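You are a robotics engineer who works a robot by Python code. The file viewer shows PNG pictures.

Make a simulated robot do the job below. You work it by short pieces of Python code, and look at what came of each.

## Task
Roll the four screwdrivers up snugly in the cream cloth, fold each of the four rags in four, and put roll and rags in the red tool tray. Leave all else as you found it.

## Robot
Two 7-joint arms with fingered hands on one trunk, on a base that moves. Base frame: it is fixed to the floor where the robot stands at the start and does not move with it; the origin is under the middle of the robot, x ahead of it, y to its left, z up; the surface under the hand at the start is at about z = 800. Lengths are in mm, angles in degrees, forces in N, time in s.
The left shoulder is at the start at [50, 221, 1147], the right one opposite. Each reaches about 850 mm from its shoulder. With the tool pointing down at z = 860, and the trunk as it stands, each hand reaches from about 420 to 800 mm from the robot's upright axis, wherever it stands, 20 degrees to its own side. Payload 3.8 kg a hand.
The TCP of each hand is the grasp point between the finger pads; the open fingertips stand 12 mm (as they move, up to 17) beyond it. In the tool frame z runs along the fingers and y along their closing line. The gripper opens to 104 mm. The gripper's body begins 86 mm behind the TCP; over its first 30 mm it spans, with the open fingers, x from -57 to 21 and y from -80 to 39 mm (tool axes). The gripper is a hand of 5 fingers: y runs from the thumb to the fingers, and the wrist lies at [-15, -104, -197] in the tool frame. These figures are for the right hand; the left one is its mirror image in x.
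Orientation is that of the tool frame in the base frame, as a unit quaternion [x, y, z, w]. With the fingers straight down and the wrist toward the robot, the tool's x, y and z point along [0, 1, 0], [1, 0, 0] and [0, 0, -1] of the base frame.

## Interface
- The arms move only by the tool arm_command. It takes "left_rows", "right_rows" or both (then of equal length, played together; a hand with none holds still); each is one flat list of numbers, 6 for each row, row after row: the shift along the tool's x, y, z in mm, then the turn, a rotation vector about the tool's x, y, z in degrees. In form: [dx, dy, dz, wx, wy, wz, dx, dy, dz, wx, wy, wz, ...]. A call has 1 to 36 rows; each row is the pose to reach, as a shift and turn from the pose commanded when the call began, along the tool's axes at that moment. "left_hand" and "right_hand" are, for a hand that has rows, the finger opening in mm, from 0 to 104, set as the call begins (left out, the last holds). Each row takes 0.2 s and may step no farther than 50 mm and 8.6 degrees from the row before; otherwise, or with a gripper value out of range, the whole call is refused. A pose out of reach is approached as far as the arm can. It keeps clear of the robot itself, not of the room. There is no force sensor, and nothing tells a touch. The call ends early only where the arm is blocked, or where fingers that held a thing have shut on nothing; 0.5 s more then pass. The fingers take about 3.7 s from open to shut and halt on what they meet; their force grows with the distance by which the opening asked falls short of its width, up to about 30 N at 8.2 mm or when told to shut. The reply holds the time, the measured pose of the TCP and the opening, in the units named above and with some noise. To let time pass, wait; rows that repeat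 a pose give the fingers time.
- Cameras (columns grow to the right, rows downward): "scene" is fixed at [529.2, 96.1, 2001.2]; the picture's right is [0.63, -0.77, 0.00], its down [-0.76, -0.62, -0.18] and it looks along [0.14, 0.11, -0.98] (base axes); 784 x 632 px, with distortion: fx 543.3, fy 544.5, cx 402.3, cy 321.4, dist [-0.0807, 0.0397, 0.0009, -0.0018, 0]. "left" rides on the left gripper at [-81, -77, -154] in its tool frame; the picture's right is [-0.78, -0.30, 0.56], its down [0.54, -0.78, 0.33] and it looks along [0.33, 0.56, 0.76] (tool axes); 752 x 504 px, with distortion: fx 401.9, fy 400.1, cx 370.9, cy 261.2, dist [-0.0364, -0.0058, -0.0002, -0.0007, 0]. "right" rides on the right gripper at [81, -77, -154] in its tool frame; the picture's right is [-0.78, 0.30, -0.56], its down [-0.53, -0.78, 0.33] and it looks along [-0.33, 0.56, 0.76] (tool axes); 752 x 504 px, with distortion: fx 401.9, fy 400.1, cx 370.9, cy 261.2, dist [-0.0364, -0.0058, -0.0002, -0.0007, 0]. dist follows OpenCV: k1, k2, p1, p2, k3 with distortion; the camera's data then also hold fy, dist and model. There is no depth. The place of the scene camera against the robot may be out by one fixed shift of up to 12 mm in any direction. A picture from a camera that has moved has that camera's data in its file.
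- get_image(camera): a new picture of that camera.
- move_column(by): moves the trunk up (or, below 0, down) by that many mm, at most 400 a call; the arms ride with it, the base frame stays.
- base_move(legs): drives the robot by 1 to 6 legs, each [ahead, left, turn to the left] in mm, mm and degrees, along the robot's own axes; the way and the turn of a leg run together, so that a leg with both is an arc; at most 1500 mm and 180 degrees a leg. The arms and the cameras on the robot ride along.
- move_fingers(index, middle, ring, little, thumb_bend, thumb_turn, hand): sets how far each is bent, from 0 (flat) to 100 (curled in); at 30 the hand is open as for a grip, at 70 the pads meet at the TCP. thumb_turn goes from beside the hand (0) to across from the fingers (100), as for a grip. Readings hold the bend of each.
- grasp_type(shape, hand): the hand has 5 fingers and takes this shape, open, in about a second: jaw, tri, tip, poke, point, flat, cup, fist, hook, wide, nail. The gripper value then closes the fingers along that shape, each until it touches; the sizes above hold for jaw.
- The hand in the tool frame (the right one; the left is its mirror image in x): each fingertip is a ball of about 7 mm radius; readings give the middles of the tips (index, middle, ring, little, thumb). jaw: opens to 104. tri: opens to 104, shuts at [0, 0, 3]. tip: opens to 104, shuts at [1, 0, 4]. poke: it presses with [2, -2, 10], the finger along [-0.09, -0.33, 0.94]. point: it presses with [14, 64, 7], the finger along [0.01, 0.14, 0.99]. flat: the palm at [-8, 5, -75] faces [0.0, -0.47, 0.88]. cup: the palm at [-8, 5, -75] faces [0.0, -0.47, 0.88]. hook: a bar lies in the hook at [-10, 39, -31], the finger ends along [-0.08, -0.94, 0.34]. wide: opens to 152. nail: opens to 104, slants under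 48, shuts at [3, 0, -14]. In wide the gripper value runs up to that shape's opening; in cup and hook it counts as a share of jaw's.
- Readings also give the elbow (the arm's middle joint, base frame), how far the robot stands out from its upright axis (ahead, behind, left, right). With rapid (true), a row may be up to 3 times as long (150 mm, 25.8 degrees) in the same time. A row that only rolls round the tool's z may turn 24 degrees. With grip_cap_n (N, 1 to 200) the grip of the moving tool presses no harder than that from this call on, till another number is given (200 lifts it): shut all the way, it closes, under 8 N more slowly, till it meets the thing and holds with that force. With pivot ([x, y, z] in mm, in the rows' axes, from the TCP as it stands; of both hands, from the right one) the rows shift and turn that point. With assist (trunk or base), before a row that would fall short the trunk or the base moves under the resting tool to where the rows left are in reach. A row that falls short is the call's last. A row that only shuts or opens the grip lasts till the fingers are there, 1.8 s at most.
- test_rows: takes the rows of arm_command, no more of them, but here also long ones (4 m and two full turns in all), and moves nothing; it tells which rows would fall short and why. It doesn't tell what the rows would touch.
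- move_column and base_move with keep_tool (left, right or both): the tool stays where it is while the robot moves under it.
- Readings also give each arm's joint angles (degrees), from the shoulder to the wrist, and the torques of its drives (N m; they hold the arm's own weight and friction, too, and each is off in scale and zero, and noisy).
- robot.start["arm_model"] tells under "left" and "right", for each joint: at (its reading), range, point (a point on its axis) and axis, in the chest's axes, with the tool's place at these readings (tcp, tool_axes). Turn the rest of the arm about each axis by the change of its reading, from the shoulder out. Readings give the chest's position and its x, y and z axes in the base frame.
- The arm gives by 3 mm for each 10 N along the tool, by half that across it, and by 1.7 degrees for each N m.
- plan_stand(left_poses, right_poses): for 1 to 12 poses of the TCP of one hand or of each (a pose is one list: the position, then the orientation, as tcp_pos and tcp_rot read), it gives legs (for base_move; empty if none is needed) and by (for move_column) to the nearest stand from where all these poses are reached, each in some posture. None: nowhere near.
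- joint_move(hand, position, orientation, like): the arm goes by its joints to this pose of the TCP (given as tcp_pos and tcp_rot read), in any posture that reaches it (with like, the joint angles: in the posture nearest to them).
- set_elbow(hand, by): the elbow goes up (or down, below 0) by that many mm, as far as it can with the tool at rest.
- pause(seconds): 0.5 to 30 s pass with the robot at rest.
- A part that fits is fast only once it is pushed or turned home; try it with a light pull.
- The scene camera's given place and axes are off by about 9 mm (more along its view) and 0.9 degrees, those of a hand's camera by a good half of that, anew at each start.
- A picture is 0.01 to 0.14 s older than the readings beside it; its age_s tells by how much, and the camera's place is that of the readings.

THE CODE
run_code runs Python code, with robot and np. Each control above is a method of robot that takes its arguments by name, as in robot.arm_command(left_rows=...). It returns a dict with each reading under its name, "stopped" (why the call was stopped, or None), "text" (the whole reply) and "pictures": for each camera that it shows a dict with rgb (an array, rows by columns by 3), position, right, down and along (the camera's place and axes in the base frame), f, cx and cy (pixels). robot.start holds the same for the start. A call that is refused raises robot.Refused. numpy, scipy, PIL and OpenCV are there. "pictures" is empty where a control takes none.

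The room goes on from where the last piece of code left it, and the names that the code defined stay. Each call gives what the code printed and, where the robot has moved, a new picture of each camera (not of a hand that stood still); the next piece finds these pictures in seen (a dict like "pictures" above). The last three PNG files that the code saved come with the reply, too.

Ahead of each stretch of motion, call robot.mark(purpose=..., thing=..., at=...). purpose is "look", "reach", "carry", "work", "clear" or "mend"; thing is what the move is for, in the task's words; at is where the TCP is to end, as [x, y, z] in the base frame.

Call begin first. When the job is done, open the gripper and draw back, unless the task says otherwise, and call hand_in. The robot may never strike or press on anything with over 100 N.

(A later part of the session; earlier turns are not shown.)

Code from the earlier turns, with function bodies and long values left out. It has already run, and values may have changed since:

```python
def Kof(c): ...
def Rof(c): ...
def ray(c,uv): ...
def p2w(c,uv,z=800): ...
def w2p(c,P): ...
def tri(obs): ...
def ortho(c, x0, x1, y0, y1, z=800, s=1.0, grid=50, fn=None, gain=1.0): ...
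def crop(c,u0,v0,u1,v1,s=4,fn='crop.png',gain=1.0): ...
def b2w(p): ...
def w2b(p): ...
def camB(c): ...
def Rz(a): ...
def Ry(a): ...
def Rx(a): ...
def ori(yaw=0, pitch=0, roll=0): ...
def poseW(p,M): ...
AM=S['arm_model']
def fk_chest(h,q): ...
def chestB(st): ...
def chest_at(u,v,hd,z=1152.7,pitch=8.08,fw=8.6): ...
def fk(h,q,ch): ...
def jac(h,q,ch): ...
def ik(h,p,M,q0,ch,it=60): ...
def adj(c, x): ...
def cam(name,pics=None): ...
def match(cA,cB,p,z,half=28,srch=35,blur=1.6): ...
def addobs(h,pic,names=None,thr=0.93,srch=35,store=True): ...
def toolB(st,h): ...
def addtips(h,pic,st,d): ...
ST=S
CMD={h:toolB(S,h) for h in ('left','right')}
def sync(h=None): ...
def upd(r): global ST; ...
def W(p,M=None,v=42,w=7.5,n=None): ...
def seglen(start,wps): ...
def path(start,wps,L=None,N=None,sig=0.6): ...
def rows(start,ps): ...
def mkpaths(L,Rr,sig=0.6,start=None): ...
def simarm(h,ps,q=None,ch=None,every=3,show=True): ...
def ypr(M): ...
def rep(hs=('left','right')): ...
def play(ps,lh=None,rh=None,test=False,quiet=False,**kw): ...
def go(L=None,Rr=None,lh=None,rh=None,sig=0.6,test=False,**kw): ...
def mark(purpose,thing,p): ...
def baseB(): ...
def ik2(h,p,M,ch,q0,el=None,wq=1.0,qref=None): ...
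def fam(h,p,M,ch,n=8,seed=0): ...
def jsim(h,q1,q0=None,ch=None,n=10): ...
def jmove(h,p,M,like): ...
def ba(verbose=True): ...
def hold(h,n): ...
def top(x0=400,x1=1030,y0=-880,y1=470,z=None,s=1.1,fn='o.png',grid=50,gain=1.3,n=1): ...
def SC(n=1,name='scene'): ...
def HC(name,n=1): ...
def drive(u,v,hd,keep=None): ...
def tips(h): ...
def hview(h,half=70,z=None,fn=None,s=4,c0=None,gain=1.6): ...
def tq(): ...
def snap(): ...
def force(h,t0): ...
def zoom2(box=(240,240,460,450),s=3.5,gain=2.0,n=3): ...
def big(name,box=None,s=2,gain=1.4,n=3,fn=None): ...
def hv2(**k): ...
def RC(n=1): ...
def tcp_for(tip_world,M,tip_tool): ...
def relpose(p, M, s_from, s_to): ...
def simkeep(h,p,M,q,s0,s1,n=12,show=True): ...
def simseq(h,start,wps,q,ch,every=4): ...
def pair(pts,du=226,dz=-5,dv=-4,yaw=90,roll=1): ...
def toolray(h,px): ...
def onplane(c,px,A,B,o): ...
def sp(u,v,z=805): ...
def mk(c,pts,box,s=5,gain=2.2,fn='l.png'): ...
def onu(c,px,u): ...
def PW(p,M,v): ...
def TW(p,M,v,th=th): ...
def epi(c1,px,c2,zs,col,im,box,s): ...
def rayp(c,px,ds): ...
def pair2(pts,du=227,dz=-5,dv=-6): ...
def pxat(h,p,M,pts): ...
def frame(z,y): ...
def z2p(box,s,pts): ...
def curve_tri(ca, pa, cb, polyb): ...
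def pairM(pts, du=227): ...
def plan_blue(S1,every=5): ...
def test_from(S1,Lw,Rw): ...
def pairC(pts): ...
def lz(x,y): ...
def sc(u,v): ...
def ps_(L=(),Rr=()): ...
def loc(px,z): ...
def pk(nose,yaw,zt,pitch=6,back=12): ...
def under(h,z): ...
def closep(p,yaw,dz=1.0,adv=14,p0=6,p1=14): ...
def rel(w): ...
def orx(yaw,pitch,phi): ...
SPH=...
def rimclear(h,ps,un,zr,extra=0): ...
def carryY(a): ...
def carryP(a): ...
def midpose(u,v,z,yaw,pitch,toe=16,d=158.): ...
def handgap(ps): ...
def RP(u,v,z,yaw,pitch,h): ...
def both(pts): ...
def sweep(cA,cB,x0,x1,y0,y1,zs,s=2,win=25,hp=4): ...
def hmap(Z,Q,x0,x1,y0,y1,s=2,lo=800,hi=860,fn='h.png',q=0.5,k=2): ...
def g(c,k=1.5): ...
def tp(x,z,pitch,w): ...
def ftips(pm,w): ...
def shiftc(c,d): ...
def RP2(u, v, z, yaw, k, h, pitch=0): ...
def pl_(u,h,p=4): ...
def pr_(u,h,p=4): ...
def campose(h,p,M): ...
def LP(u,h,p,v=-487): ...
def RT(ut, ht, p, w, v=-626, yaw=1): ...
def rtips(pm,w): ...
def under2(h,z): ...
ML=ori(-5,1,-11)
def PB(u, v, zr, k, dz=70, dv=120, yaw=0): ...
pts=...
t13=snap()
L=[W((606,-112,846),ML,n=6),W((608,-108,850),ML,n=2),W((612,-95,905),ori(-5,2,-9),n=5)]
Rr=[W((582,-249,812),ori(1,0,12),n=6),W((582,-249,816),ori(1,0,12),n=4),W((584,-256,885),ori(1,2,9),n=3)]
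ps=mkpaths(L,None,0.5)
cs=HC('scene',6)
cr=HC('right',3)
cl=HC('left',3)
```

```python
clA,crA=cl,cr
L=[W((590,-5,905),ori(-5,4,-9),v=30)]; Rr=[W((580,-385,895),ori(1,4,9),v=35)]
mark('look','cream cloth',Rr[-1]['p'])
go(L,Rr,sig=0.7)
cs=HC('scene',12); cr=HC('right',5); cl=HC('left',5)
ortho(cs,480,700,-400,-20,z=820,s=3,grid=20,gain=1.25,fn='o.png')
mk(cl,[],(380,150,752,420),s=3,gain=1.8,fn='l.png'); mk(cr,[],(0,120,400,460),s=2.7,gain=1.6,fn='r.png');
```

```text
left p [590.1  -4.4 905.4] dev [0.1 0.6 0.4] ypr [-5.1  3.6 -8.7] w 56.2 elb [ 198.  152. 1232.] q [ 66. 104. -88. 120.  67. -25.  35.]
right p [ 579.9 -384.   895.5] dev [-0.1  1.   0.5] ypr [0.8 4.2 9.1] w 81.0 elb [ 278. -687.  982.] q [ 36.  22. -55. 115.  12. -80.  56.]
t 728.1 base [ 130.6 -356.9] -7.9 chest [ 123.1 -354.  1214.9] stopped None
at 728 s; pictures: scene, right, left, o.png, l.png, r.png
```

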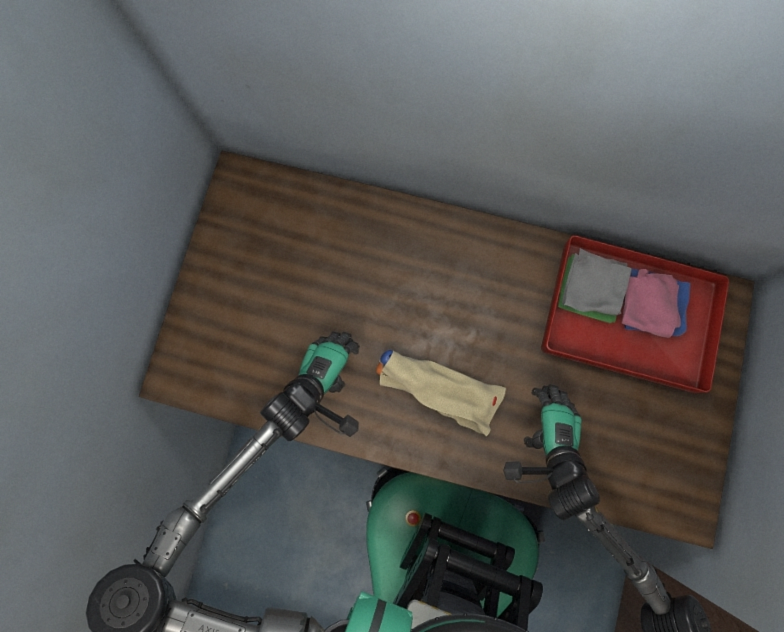

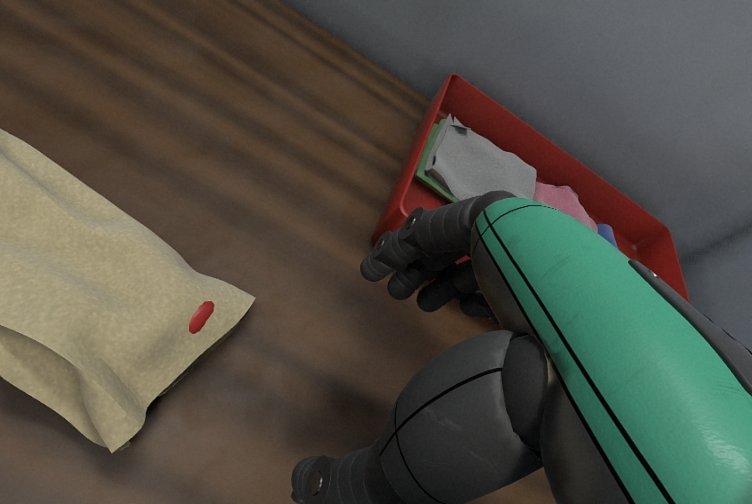

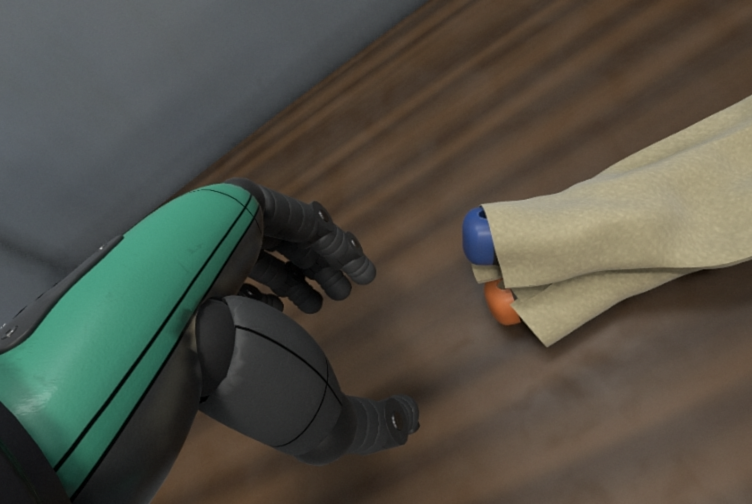

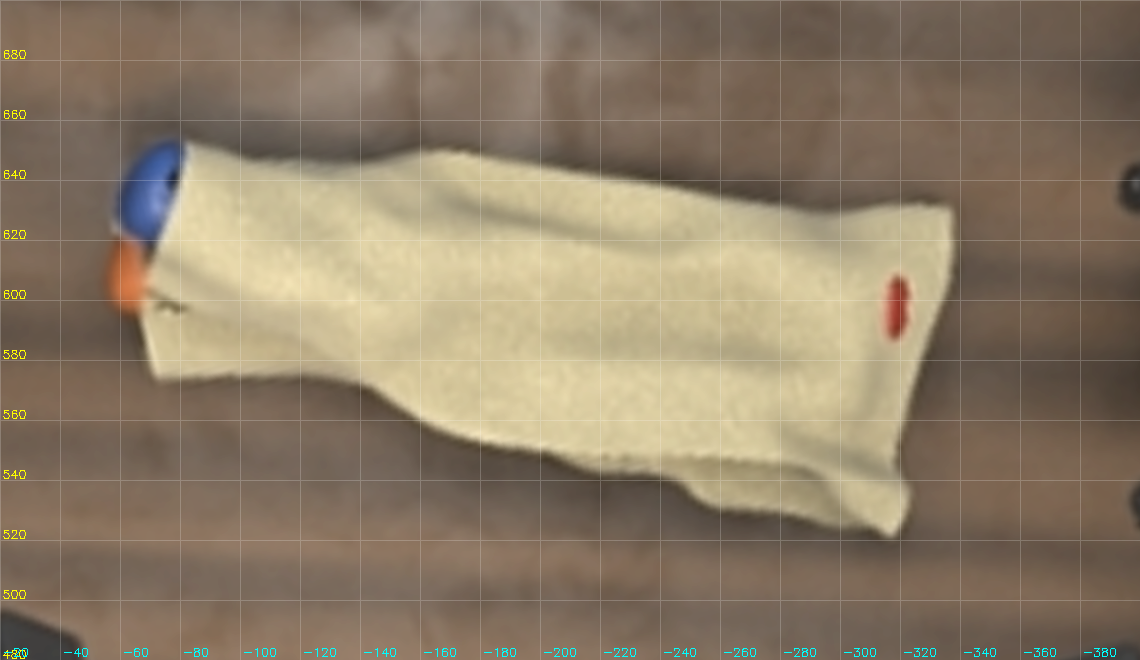

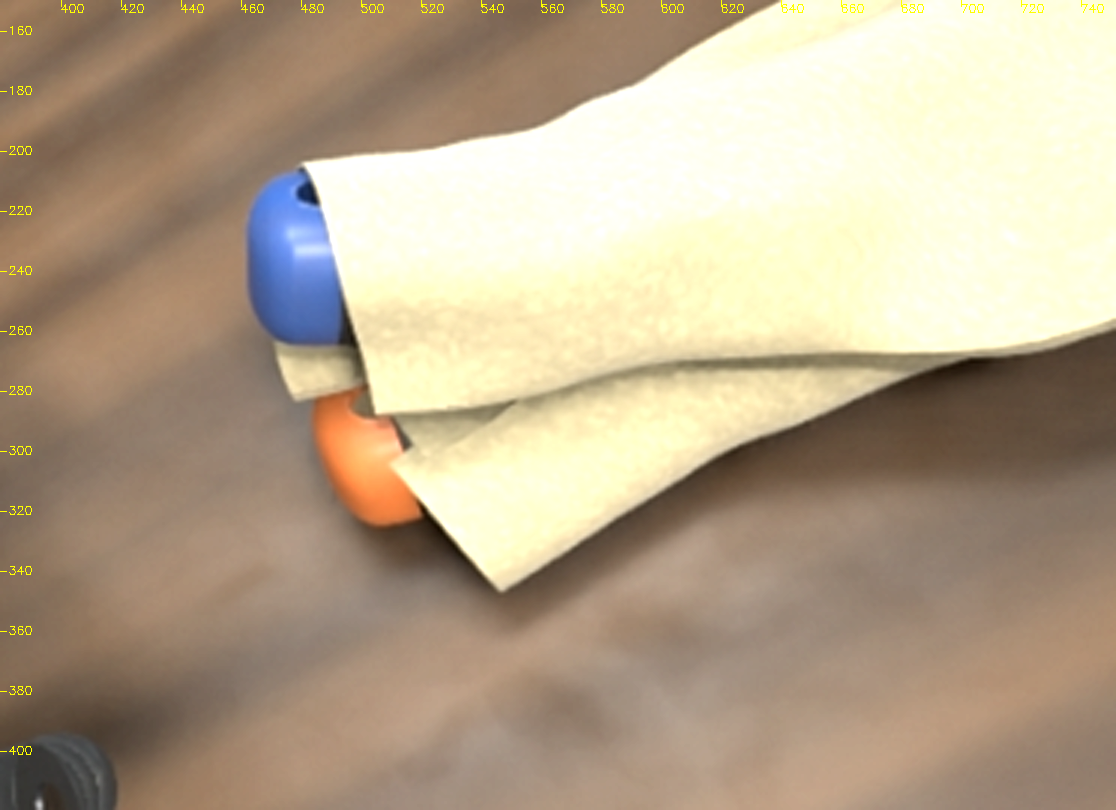

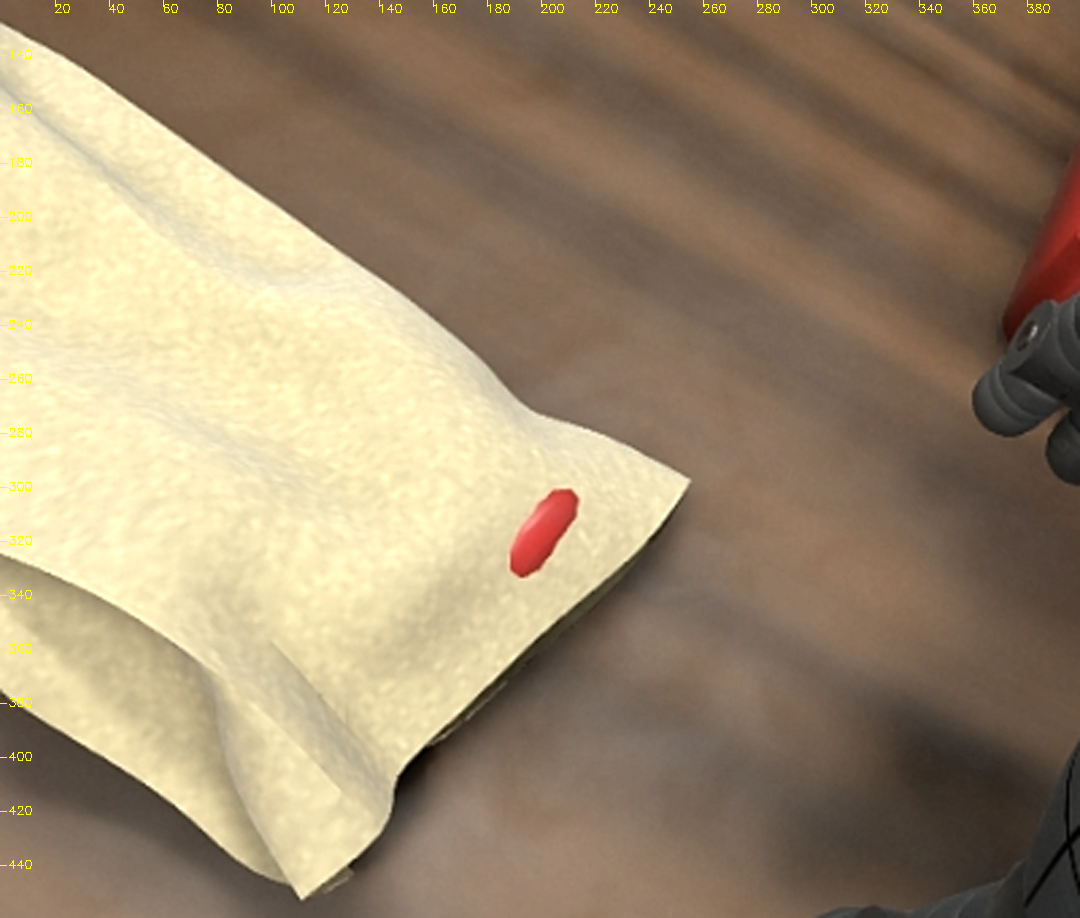

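```python
css=shiftc(cs,(-3,3,0)); csr=shiftc(cs,(-4,2,-5))
print('outer L corner',tri([(cl,(505,288)),(css,tuple(w2p(cs,np.array([604,-68,820.]))))]))
print('blue butt',tri([(cl,(464,236)),(css,tuple(w2p(cs,np.array([638,-61,820.]))))]))
print('R corner',tri([(cr,(111,452)),(csr,tuple(w2p(cs,np.array([521.5,-317,820.]))))]))
print('red spot',tri([(cr,(201,317)),(csr,tuple(w2p(cs,np.array([597,-319,820.]))))]))
hemS=w2p(cs,np.array([(604,-68,820),(597,-85,820),(590,-110,820),(582,-130,820),(571,-145,820),(560,-162,820),(553,-180,820),(549,-200,820),(548,-240,820),(546,-280,820),(543,-292,820),(530,-302,820),(522,-316,820.)]))
print(curve_tri(cl,np.array([(505,288),(550,284),(600,270),(650,268),(700,268),(745,262.)]),css,hemS).round())
print(curve_tri(cr,np.array([(0,324),(40,342),(72,364),(82,390),(95,425),(111,452.)]),csr,hemS).round())
Z,Q=sweep(clA,cl,520,680,-230,-50,np.arange(800,890,1.0),s=2,win=21,hp=3); hmap(Z,Q,520,680,-230,-50,lo=800,hi=880,q=0.4,k=2,fn='h.png')
Z2,Q2=sweep(crA,cr,500,660,-340,-200,np.arange(795,885,1.0),s=2,win=21,hp=3); hmap(Z2,Q2,500,660,-340,-200,lo=795,hi=875,q=0.4,k=2,fn='t.png')
for v in range(-80,-200,-15): print(v,' '.join('%2d'%(Z[int((680-u)*2),int((-50-v)*2)]-801) if Q[int((680-u)*2),int((-50-v)*2)]>0.4 else ' .' for u in range(550,660,5)))
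for v in range(-215,-300,-15): print(v,' '.join('%2d'%(Z2[int((660-u)*2),int((-200-v)*2)]-796) if Q2[int((660-u)*2),int((-200-v)*2)]>0.4 else ' .' for u in range(530,640,5)))
```

```text
outer L corner (array([597.8, -68.4, 859.5]), [array([-2. ,  0.4]), array([0.4, 0.3])])
blue butt (array([628.5, -64.3, 877.6]), [array([-4.5,  1.5]), array([1.1, 0.6])])
R corner (array([ 516.8, -312. ,  833.9]), [array([ 1.3, -1.3]), array([-0.1,  0.3])])
red spot (array([ 591.3, -313.7,  829.9]), [array([ 2.3, -0.4]), array([-0.5,  0.2])])
[[ 597.  -69.  860.]
 [ 590.  -90.  850.]
 [ 582. -114.  850.]
 [ 572. -135.  844.]
 [ 560. -153.  842.]
 [ 552. -170.  840.]]
[[ 523. -285.  938.]
 [ 542. -263.  846.]
 [ 541. -277.  838.]
 [ 544. -272.  766.]
 [ 652. -105. -455.]
 [ 611. -178. -554.]]
-80  . 34 14 23 20 20 10  .  .  .  . 39 37  . 75 77 77 77 75  . -1  .
-95  1 35 12 25 22 22 13 48 48 48  .  .  .  .  .  .  . 66 68 71  1  .
-110  .  . 15 26 21 21 14 46 46  .  .  .  .  .  .  . 60 60 61 61  .  .
-125  .  5  4 21 18 18 41 41  .  .  .  .  .  .  . 57 53 54 54 51  .  .
-140  3  4  4 17 17 17  .  .  .  .  .  .  .  .  .  . 47 46 51 43 35  .
-155 40 34 38 38 38  .  .  .  .  .  .  .  .  . 56 53 44 39 39 39 31  .
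-170 36 36 39 37 36  .  .  .  .  .  .  .  .  .  .  . 43 36 35 35 31 22
-185  .  .  .  .  .  .  .  .  .  .  .  .  . 46 43 43 40 36 35 36 29 21
-215  .  .  .  .  .  .  .  .  .  .  .  .  .  . 81 72 86 61 61 58 49 40
-230  .  5  .  .  .  .  .  .  .  .  .  .  . 86 77 68 63 62 62 54 45 36
-245 29  .  . 28 31  .  .  .  .  .  .  .  . 82 73 66 63 63 59 50 41 32
-260  .  .  . -1 -1  8  .  .  .  .  .  .  .  .  . 59 52 64 55 47 38 29
-275  .  .  .  .  .  .  .  .  .  .  .  .  .  .  .  .  . 45 46 41 32  .
-290  .  .  .  .  .  .  .  .  .  .  .  .  .  . 84 73 62 51  . 32  .  .
at 728 s; pictures: h.png, t.png
```

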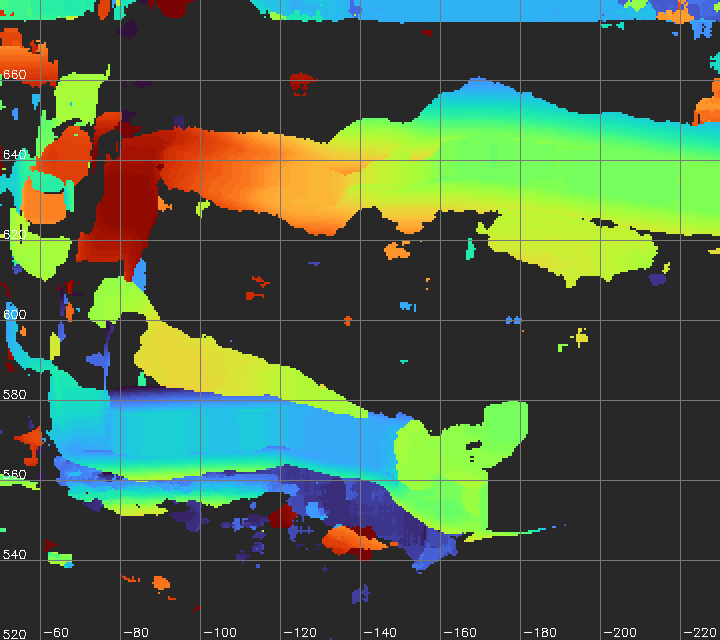

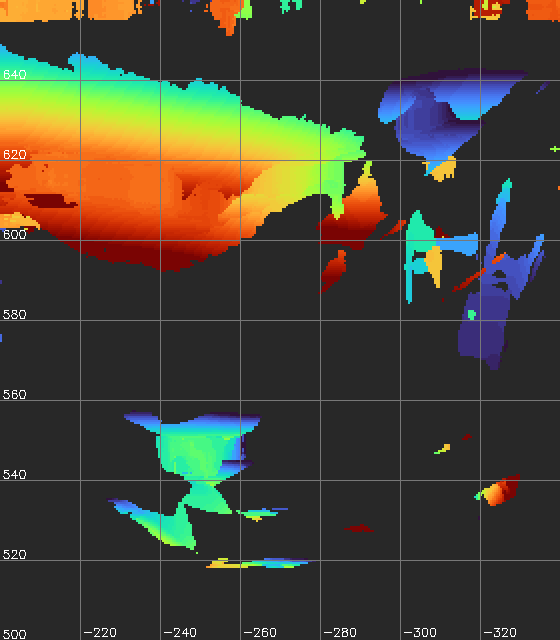

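```python
for pitch in (40,50,58):
    ML=ori(-14,pitch,3); MR=ori(-5,pitch,4)
    pL=np.array([596,-120,853.]); pR=np.array([548,-292,838.])
    L=[W(pL-ML[:,2]*45+[0,0,10],ML),W(pL,ML,v=15),W((680,-122,905),ori(-8,25,0)),W((790,-125,815),ori(-5,0,0))]
    Rr=[W(pR-MR[:,2]*45+[0,0,10],MR),W(pR,MR,v=15),W((660,-298,905),ori(-5,25,3)),W((775,-303,812),ori(-5,0,3))]
    ps=mkpaths(L,Rr,0.5); print(pitch,handgap(ps).min()); play(ps,test=True)
    print(ik('left',pL,ML,np.array(ST['left_joint angles']),chestB(ST))[:3],ik('right',pR,MR,np.array(ST['right_joint angles']),chestB(ST))[:3])
    print('low',[round(float(min((p+M@(np.array(c)*s))[2]-r for c,r in SPH)),0) for p,M,s in ((pL,ML,[-1,1,1]),(pR,MR,[1,1,1]))])
```

```text
40 -22.0
17 rows: right hand would fall short: row 17 (row 17: joint 2 at its end (1 is at the shoulder); short by 7.0 mm and 1.0 degrees; the last pose is in reach with the trunk moved by -100.0 mm; with assist the robot looks for a place from which the rows are in reach)
left fingertips at the last pose, as now bent (base frame): [[803.0, 230.0, 811.0], [797.0, 246.0, 811.0], [791.0, 261.0, 815.0], [788.0, 277.0, 827.0], [734.0, 211.0, 812.0]]
right fingertips at the last pose, as now bent (base frame): [[872.0, 78.0, 809.0], [878.0, 62.0, 808.0], [885.0, 46.0, 811.0], [891.0, 33.0, 825.0], [785.0, 40.0, 809.0]]
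(array([  89.8,   79.6, -143.5,  122.8,  -55.8,  -58.3,  132.8]), np.float64(0.0012144098255059015), np.float64(0.0001404187661967658)) (array([ 24.1,   9.7, -80.3,  98. , -55.1, -75.1,  87.7]), np.float64(0.019805197378988806), np.float64(0.0013152102261768284))
low [851.0, 836.0]
50 -22.0
18 rows: right hand would fall short: row 18 (row 18: joint 2 at its end (1 is at the shoulder); short by 7.0 mm and 1.0 degrees; the last pose is in reach with the trunk moved by -100.0 mm; with assist the robot looks for a place from which the rows are in reach)
left fingertips at the last pose, as now bent (base frame): [[803.0, 230.0, 811.0], [797.0, 246.0, 811.0], [791.0, 261.0, 815.0], [788.0, 277.0, 827.0], [734.0, 211.0, 812.0]]
right fingertips at the last pose, as now bent (base frame): [[872.0, 78.0, 809.0], [878.0, 62.0, 808.0], [885.0, 46.0, 811.0], [891.0, 33.0, 825.0], [785.0, 40.0, 809.0]]
(array([  83.5,   72.9, -144.4,  117.2,  -64.7,  -72.9,  141.1]), np.float64(0.0002756311003498158), np.float64(0.00015921957276923267)) (array([ 22.4,   9.2, -82.2,  92.4, -69. , -74.2,  95.9]), np.float64(0.015092816676570591), np.float64(0.0011350725527307696))
low [844.0, 829.0]
58 -22.0
20 rows: right hand would fall short: row 20 (row 20: joint 2 at its end (1 is at the shoulder); short by 7.0 mm and 1.0 degrees; the last pose is in reach with the trunk moved by -100.0 mm; with assist the robot looks for a place from which the rows are in reach)
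left fingertips at the last pose, as now bent (base frame): [[803.0, 230.0, 811.0], [797.0, 246.0, 811.0], [791.0, 261.0, 815.0], [788.0, 277.0, 827.0], [734.0, 211.0, 812.0]]
right fingertips at the last pose, as now bent (base frame): [[872.0, 78.0, 809.0], [878.0, 62.0, 808.0], [885.0, 46.0, 811.0], [891.0, 33.0, 825.0], [785.0, 40.0, 809.0]]
(array([  76.8,   67.6, -142.4,  111.5,  -69.1,  -83.8,  145.2]), np.float64(0.07590322376703325), np.float64(0.0053845000816631185)) (array([ 21.6,   8.1, -83.5,  86.5, -79.5, -75.2, 102.9]), np.float64(0.004058258306721855), np.float64(0.0003920566710298908))
low [821.0, 805.0]
at 728 s; pictures: scene
```

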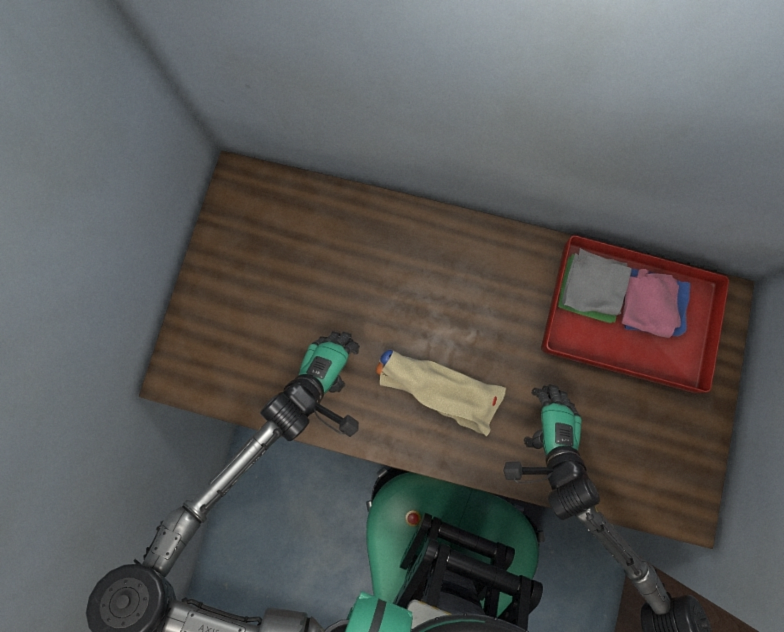

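```python
print(SPH)
rep()
top(400,1030,-850,100,z=820,s=1.3,fn='o.png',gain=1.3,n=3)
big('left',s=1.6,gain=1.6); big('right',s=1.6,gain=1.6)
```

```text
[((0, -26, -35), 12), ((0, -40, -68), 22), ((-18, -48, -105), 34), ((-18, -70, -145), 38), ((-15, -104, -197), 48), ((81, -87, -168), 24), ((40, -90, -170), 9), ((-45, -10, -80), 16)]
left p [590.1  -4.4 905.4] dev [0.1 0.6 0.4] ypr [-5.1  3.6 -8.7] w 56.2 elb [ 198.  152. 1232.] q [ 66. 104. -88. 120.  67. -25.  35.]
right p [ 579.9 -384.   895.5] dev [-0.1  1.   0.5] ypr [0.8 4.2 9.1] w 81.0 elb [ 278. -687.  982.] q [ 36.  22. -55. 115.  12. -80.  56.]
t 728.1 base [ 130.6 -356.9] -7.9 chest [ 123.1 -354.  1214.9] stopped None
at 728 s; pictures: o.png, left.png, right.png
```

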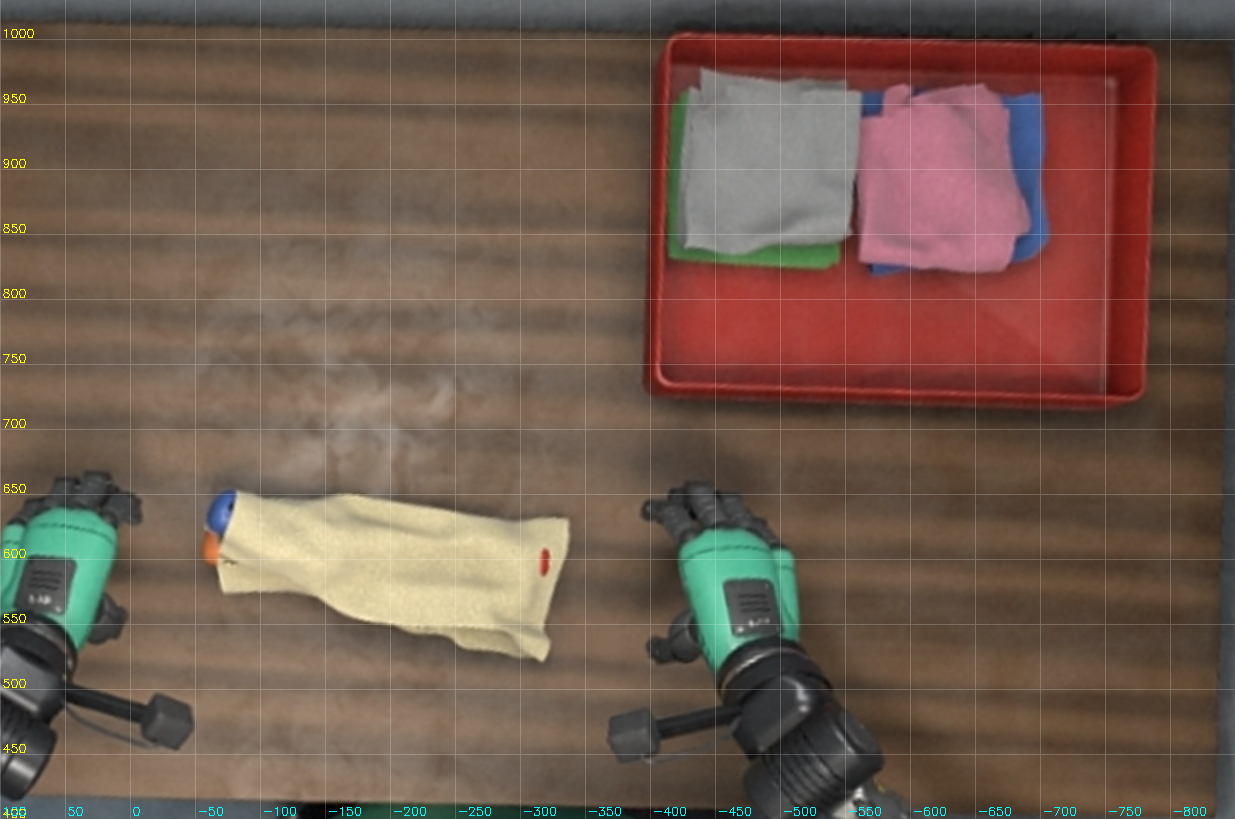

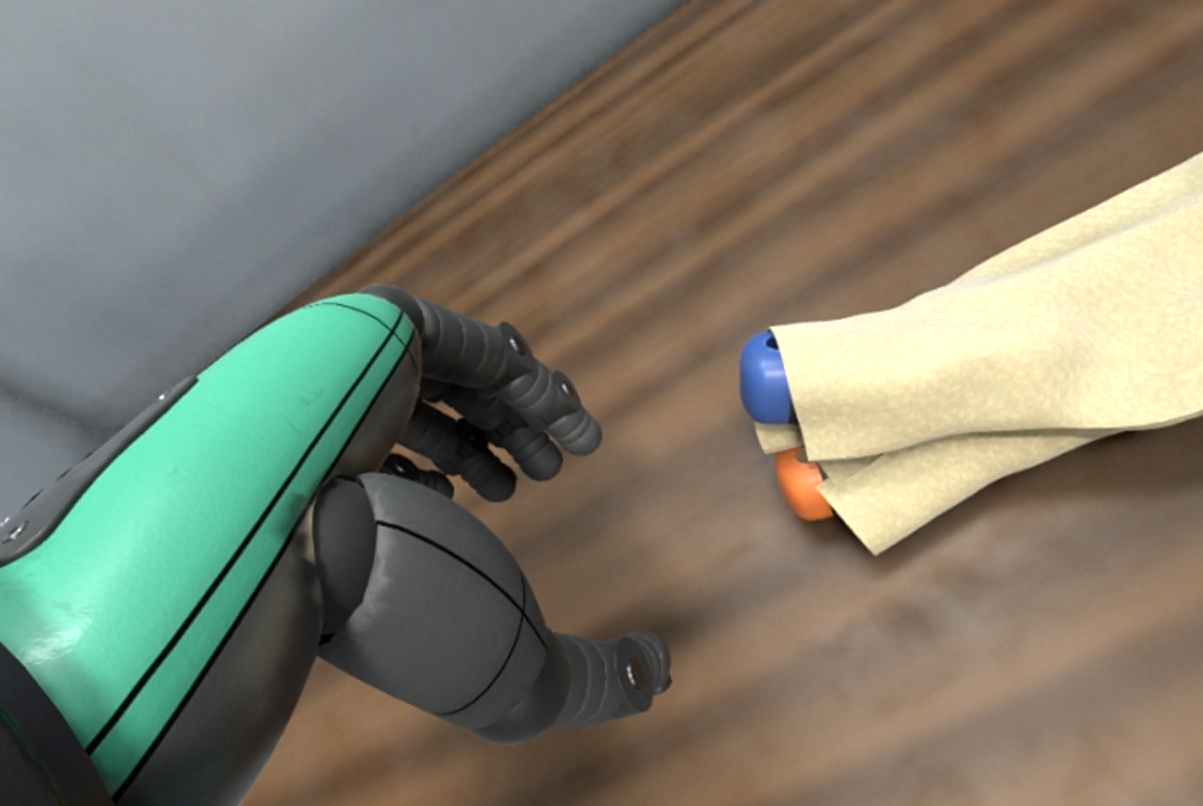

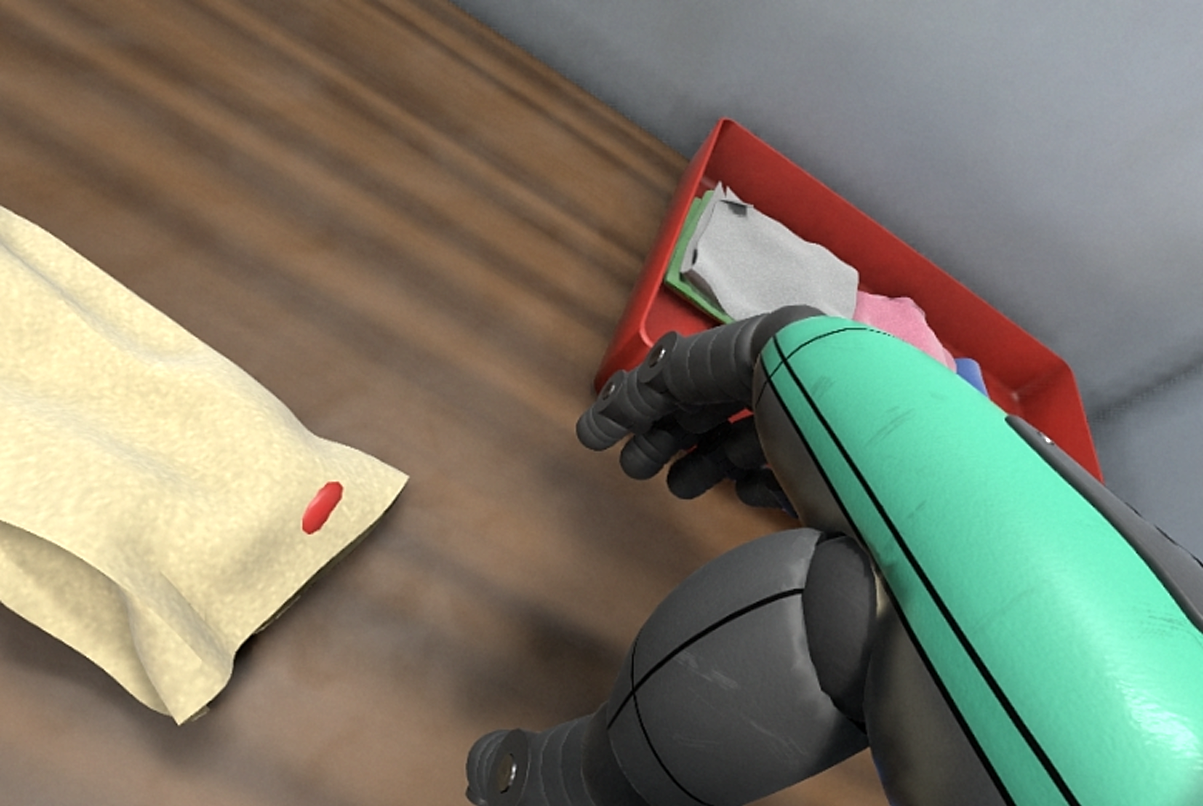

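```python
ch0=chestB(ST); b0=baseB()
def chat(u,v,hd,dz=0):
    Rr_=Rz(hd-b0[2]); p=np.array([u,v,0])+Rr_@(ch0[0]-np.array([b0[0],b0[1],0]))+[0,0,dz]
    return p,Rr_@ch0[1]
pL=np.array([598,-112,853.]); pR=np.array([552,-283,840.])
def openpaths(yL=-14,yR=4,rL=-4,rR=4):
    L=[W([560,-100,880],ori(yL,35,rL)),W(pL+[-25,6,-2],ori(yL,45,rL)),W(pL,ori(yL,45,rL)),W([640,-112,895],ori(yL,30,rL)),W([720,-118,880],ori(-12,12,-6)),W([785,-125,820],ori(-12,2,-6))]
    Rr=[W([520,-310,875],ori(yR,35,rR)),W(pR+[-25,-2,-2],ori(yR,45,rR)),W(pR,ori(yR,45,rR)),W([605,-288,890],ori(yR,30,rR)),W([695,-296,880],ori(0,12,6)),W([765,-304,815],ori(0,2,6))]
    return L,Rr
L,Rr=openpaths(); ps=mkpaths(L,Rr); print(handgap(ps))
for (u,v,hd,dz) in [(90,-150,-7,0),(90,-150,-7,-60),(60,-170,-7,-60)]:
    print('---',u,v,hd,dz)
    qs={h:np.array(ST[h+'_joint angles']) for h in ('left','right')}
    for f in np.linspace(0.1,1,10):
        ch=chat(b0[0]+(u-b0[0])*f,b0[1]+(v-b0[1])*f,b0[2]+(hd-b0[2])*f,dz*f)
        for h in qs: qs[h],ep,er,pts=ik(h,*CMD[h],qs[h],ch)
    for h in qs: simarm(h,ps[h],qs[h],ch,every=5)
```

```text
[214. 180. 144. 110.  82.  64.  54.  49.  45.  39.  34.  30.  28.  26.]
--- 90 -150 -7 0
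left 0 [586.  -17.5 901.7] q [ 68.  72. -88. 129.  25. -53.  82.] err 0.0 0.0 elb [ 304.  318. 1161.] wr [ 461.   40. 1078.]
left 5 [ 576.7 -106.   858.8] q [ 48.  55. -96. 120. -46. -64. 111.] err 0.0 0.0 elb [ 325.  266. 1071.] wr [381. -28. 933.]
left 10 [ 712.5 -117.6  878.3] q [ 73.  44. -91.  97.  24. -46.  77.] err 0.0 0.0 elb [ 403.  215. 1128.] wr [ 575.  -52. 1042.]
left 13 [ 785. -125.  820.] q [ 76.  24. -95.  59.  56. -37.  49.] err 0.0 0.0 elb [ 440.  124. 1123.] wr [ 684.  -67. 1011.]
right 0 [ 572.1 -375.1  892.4] q [ 25.  53. -37. 120.  31. -58.  46.] err 0.0 0.0 elb [ 173. -609. 1044.] wr [ 442. -422. 1069.]
right 5 [ 532.3 -290.4  847.8] q [-10.  34. -34. 120. -55. -30.  78.] err 0.0 0.0 elb [  56. -518.  962.] wr [ 326. -334.  922.]
right 10 [ 686.3 -295.3  877.3] q [ 38.  27. -46.  96.  15. -57.  43.] err 0.0 0.0 elb [ 265. -511. 1000.] wr [ 538. -332. 1041.]
right 13 [ 765. -304.  815.] q [ 54.  11. -48.  54.  30. -50.  28.] err 0.1 0.0 elb [ 342. -440. 1040.] wr [ 654. -340. 1006.]
--- 90 -150 -7 -60
left 0 [586.  -17.5 901.7] q [ 73.  75. -83. 133.  37. -58.  76.] err 0.0 0.0 elb [ 298.  324. 1118.] wr [ 461.   40. 1078.]
left 5 [ 576.7 -106.   858.8] q [ 53.  59. -94. 130. -37. -65. 104.] err 0.0 0.0 elb [ 326.  281. 1035.] wr [381. -28. 933.]
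left 10 [ 712.5 -117.6  878.3] q [ 77.  46. -87. 102.  32. -52.  71.] err 0.0 0.0 elb [ 403.  225. 1088.] wr [ 575.  -52. 1042.]
left 13 [ 785. -125.  820.] q [ 79.  28. -89.  66.  56. -45.  48.] err 0.0 0.0 elb [ 440.  143. 1080.] wr [ 684.  -67. 1011.]
right 0 [ 572.1 -375.1  892.4] q [ 28.  53. -32. 124.  37. -66.  44.] err 0.0 0.0 elb [ 184. -611.  991.] wr [ 442. -422. 1069.]
right 5 [ 532.3 -290.4  847.8] q [ -5.  41. -36. 130. -41. -39.  71.] err 0.0 0.0 elb [  76. -549.  918.] wr [ 326. -334.  922.]
right 10 [ 686.3 -295.3  877.3] q [ 42.  27. -43. 101.  19. -65.  41.] err 0.0 0.0 elb [ 278. -513.  952.] wr [ 538. -332. 1041.]
right 13 [ 765. -304.  815.] q [ 56.  13. -45.  62.  29. -59.  28.] err 0.0 0.0 elb [ 345. -451.  988.] wr [ 654. -340. 1006.]
--- 60 -170 -7 -60
left 0 [586.  -17.5 901.7] q [ 73.  75. -81. 127.  41. -54.  70.] err 0.0 0.0 elb [ 268.  304. 1119.] wr [ 461.   40. 1078.]
left 5 [ 576.7 -106.   858.8] q [ 52.  62. -89. 126. -36. -58. 106.] err 0.0 0.0 elb [ 288.  269. 1042.] wr [381. -28. 933.]
left 10 [ 712.5 -117.6  878.3] q [ 79.  46. -88.  95.  36. -47.  66.] err 0.0 0.0 elb [ 375.  204. 1093.] wr [ 575.  -52. 1042.]
left 13 [ 785. -125.  820.] q [ 80.  25. -90.  56.  64. -42.  38.] err 0.1 0.0 elb [ 415.  109. 1083.] wr [ 684.  -67. 1011.]
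right 0 [ 572.1 -375.1  892.4] q [ 34.  46. -35. 118.  35. -69.  42.] err 0.0 0.0 elb [ 186. -607.  977.] wr [ 442. -422. 1069.]
right 5 [ 532.3 -290.4  847.8] q [  3.  36. -41. 125. -39. -41.  69.] err 0.0 0.0 elb [  82. -555.  905.] wr [ 326. -334.  922.]
right 10 [ 686.3 -295.3  877.3] q [ 46.  22. -45.  92.  18. -64.  40.] err 0.0 0.0 elb [ 273. -509.  959.] wr [ 538. -332. 1041.]
right 13 [ 765. -304.  815.] q [ 62.   6. -45.  47.  30. -54.  25.] err 0.1 0.0 elb [ 339. -435. 1013.] wr [ 654. -340. 1006.]
at 728 s; pictures: none, as the robot has not moved
```

```python
print(AM['left']['range'],AM['right']['range'])
cL0=HC('left',3); cR0=HC('right',3)
mark('mend','cream cloth',CMD['left'][0])
old={h:CMD[h] for h in CMD}
drive(100,-155,-7,keep='both')
```

```text
[[-66.0, 170.0], [-23.0, 147.0], [-147.0, 147.0], [2.0, 144.0], [-164.0, 164.0], [-115.0, 115.0], [-172.0, 172.0]] [[-66.0, 170.0], [-23.0, 147.0], [-147.0, 147.0], [2.0, 144.0], [-164.0, 164.0], [-115.0, 115.0], [-172.0, 172.0]]
leg [-37.8 194.2] 0.9047637324841658
left p [590.8  -5.3 905.8] dev [0. 0. 0.] ypr [-4.8  3.7 -8.7] w 56.2 elb [ 306.  318. 1172.] q [ 71.  75. -89. 128.  34. -53.  77.]
right p [ 580.4 -385.1  895.3] dev [0. 0. 0.] ypr [1.1 4.  9.2] w 81.0 elb [ 190. -615. 1046.] q [ 27.  53. -36. 119.  37. -61.  43.]
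t 732.7 base [ 117.3 -157.3] -7.0 chest [ 110.8 -157.2 1214.6] stopped None
at 733 s; pictures: scene
```

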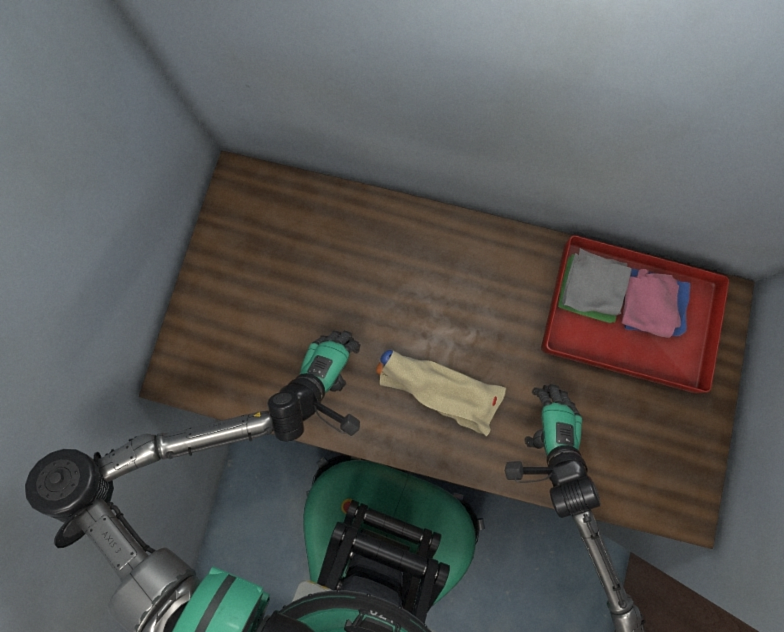

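```python
ML=ori(-14,45,-4); MR=ori(2,45,4)
L=[W([555,-60,890],ori(-10,25,-6)),W([552,-100,862],ML)]
Rr=[W([525,-345,885],ori(2,25,6)),W([500,-300,850],MR)]
ps=mkpaths(L,Rr); print(handgap(ps))
for h,w in (('left',45),('right',55)):
    print(h,[ (p+M@np.array([0,-w/2-7,2])).round() for p,M in ps[h]])
play(ps,test=True)
```

```text
[218. 191. 163. 136. 111.  88.  75.]
left [array([555., -13., 897.]), array([546., -28., 889.]), array([536., -45., 881.]), array([531., -61., 870.]), array([531., -75., 858.]), array([532., -88., 847.]), array([533., -95., 840.])]
right [array([ 536., -378.,  887.]), array([ 521., -366.,  880.]), array([ 505., -354.,  872.]), array([ 493., -340.,  862.]), array([ 486., -324.,  847.]), array([ 480., -310.,  833.]), array([ 477., -301.,  824.])]
7 rows: every row is in reach
left fingertips at the last pose, as now bent (base frame): [[570.0, 144.0, 884.0], [568.0, 161.0, 883.0], [562.0, 176.0, 885.0], [553.0, 192.0, 894.0], [519.0, 140.0, 834.0]]
right fingertips at the last pose, as now bent (base frame): [[609.0, -36.0, 881.0], [617.0, -51.0, 880.0], [624.0, -67.0, 883.0], [623.0, -85.0, 893.0], [552.0, -73.0, 814.0]]
at 733 s; pictures: scene
```

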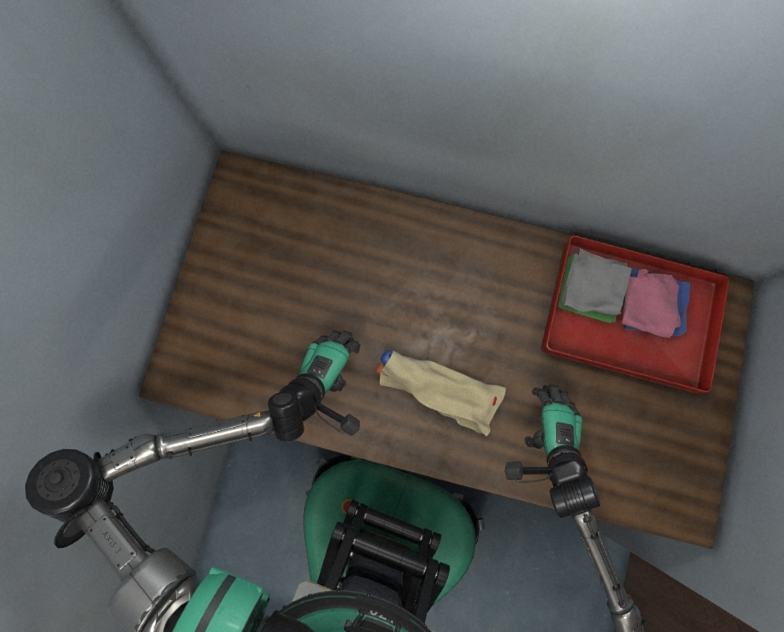

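```python
mark('mend','cream cloth',[552,-100,862])
play(ps,lh=32,rh=32,grip_cap_n=20)
cL1=HC('left',3); cR1=HC('right',3)
print(tips('left').round(),tips('right').round())
big('left',s=1.6,gain=1.5); big('right',s=1.6,gain=1.5)
```

```text
left p [551.5 -99.7 862.4] dev [-0.5  0.3  0.4] ypr [-13.8  45.   -4.3] w 31.2 elb [ 320.  274. 1073.] q [ 45.  58. -99. 124. -54. -68. 114.]
right p [ 500.1 -299.1  849.4] dev [ 0.1  0.9 -0.6] ypr [ 1.9 44.7  4.4] w 31.2 elb [  22. -520.  973.] q [-21.  34. -32. 124. -71. -30.  90.]
t 734.5 base [ 117.2 -157.3] -7.0 chest [ 111.1 -156.8 1214.4] stopped None
[[ 569. -110.  876.]
 [ 573.  -94.  875.]
 [ 577.  -79.  878.]
 [ 574.  -60.  887.]
 [ 538.  -97.  843.]] [[ 519. -293.  863.]
 [ 520. -309.  862.]
 [ 520. -327.  864.]
 [ 515. -342.  873.]
 [ 485. -299.  830.]]
at 734 s; pictures: scene, right, left, left.png, right.png
```

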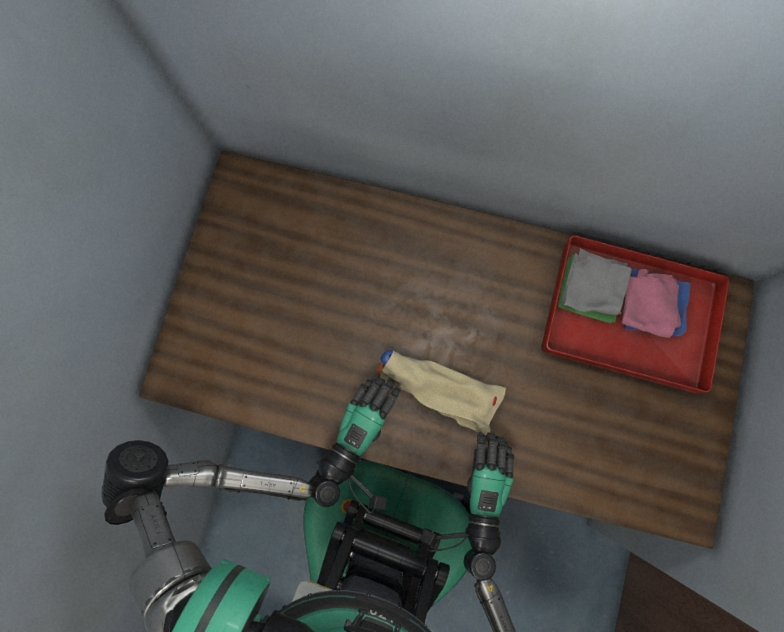

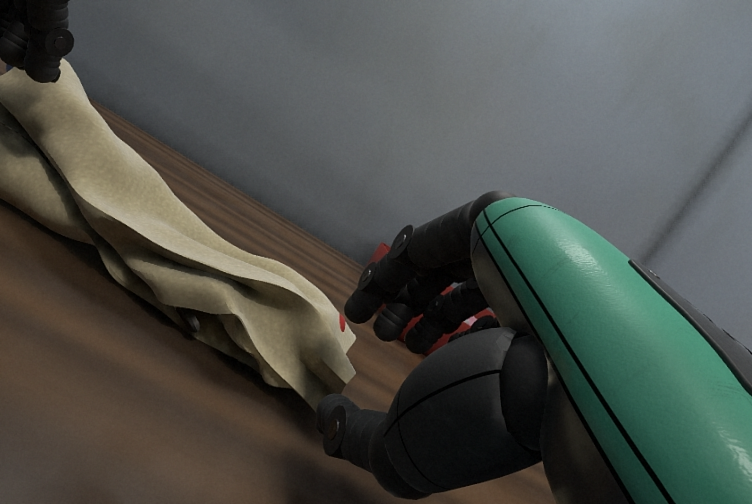

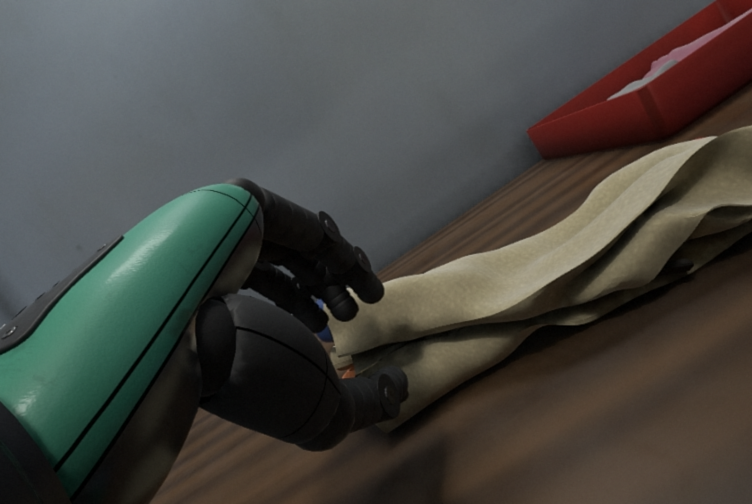

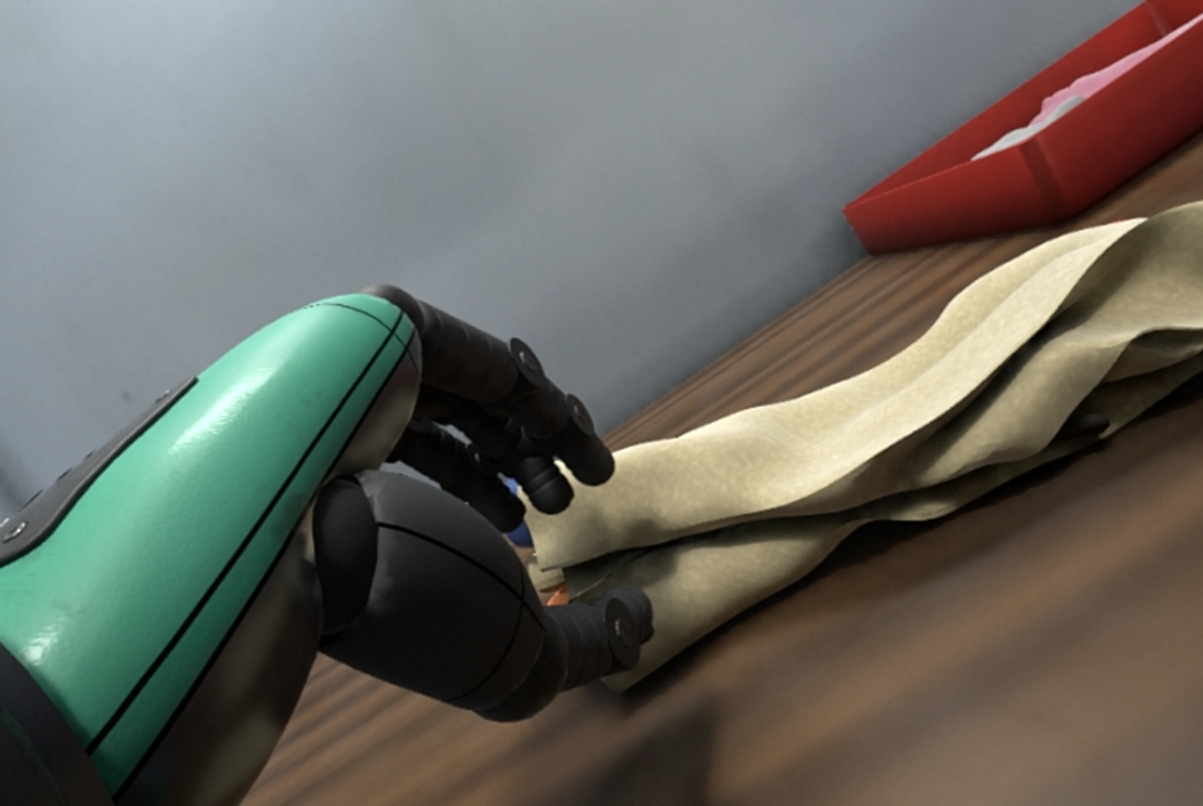

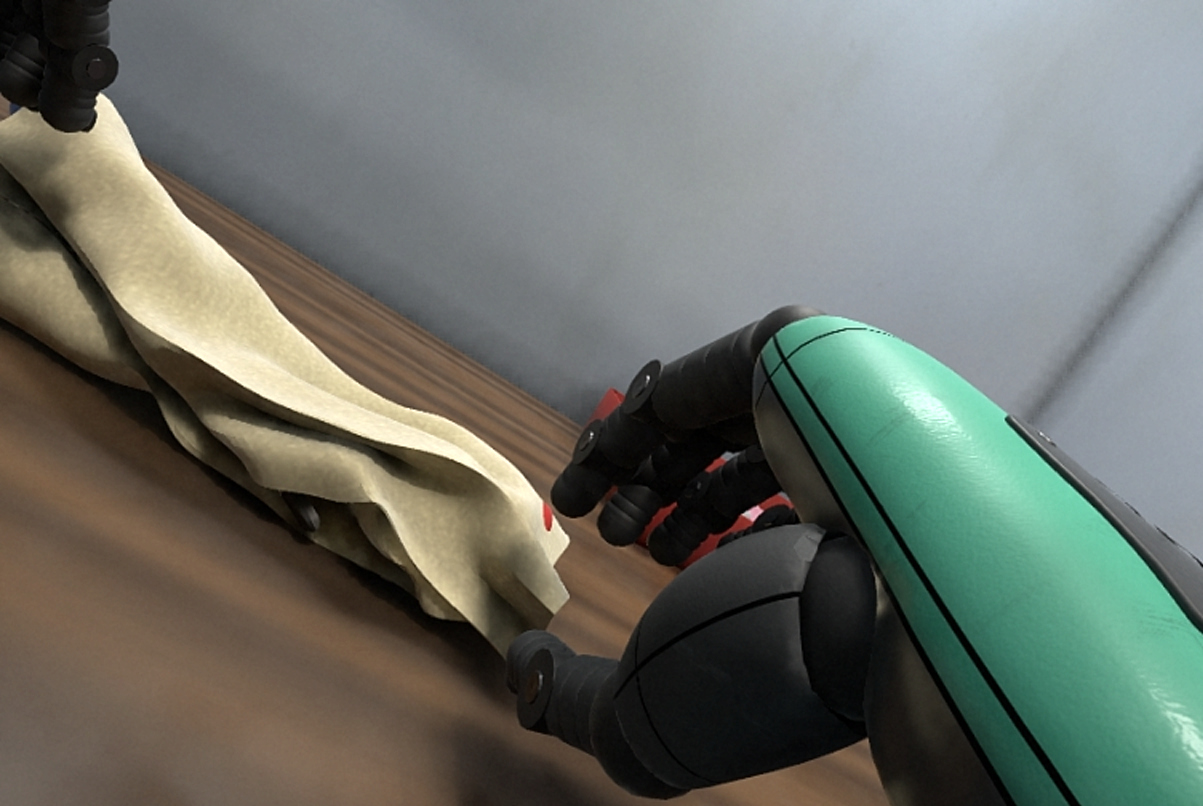

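```python
cL1=HC('left',8); cR1=HC('right',8)
def mkg(c,pts,box,s=4,g=0.6,gain=1.5,fn='l.png'):
    c2=dict(c); c2['rgb']=(255*np.clip(c['rgb']/255.*gain,0,1)**g).astype(np.uint8); return mk(c2,pts,box,s=s,gain=1,fn=fn)
mkg(cR1,[],(0,80,380,430),s=3.6,fn='r.png'); mkg(cL1,[],(320,110,752,440),s=3.4,fn='l.png');
```

```text
at 734 s; pictures: r.png, l.png
```

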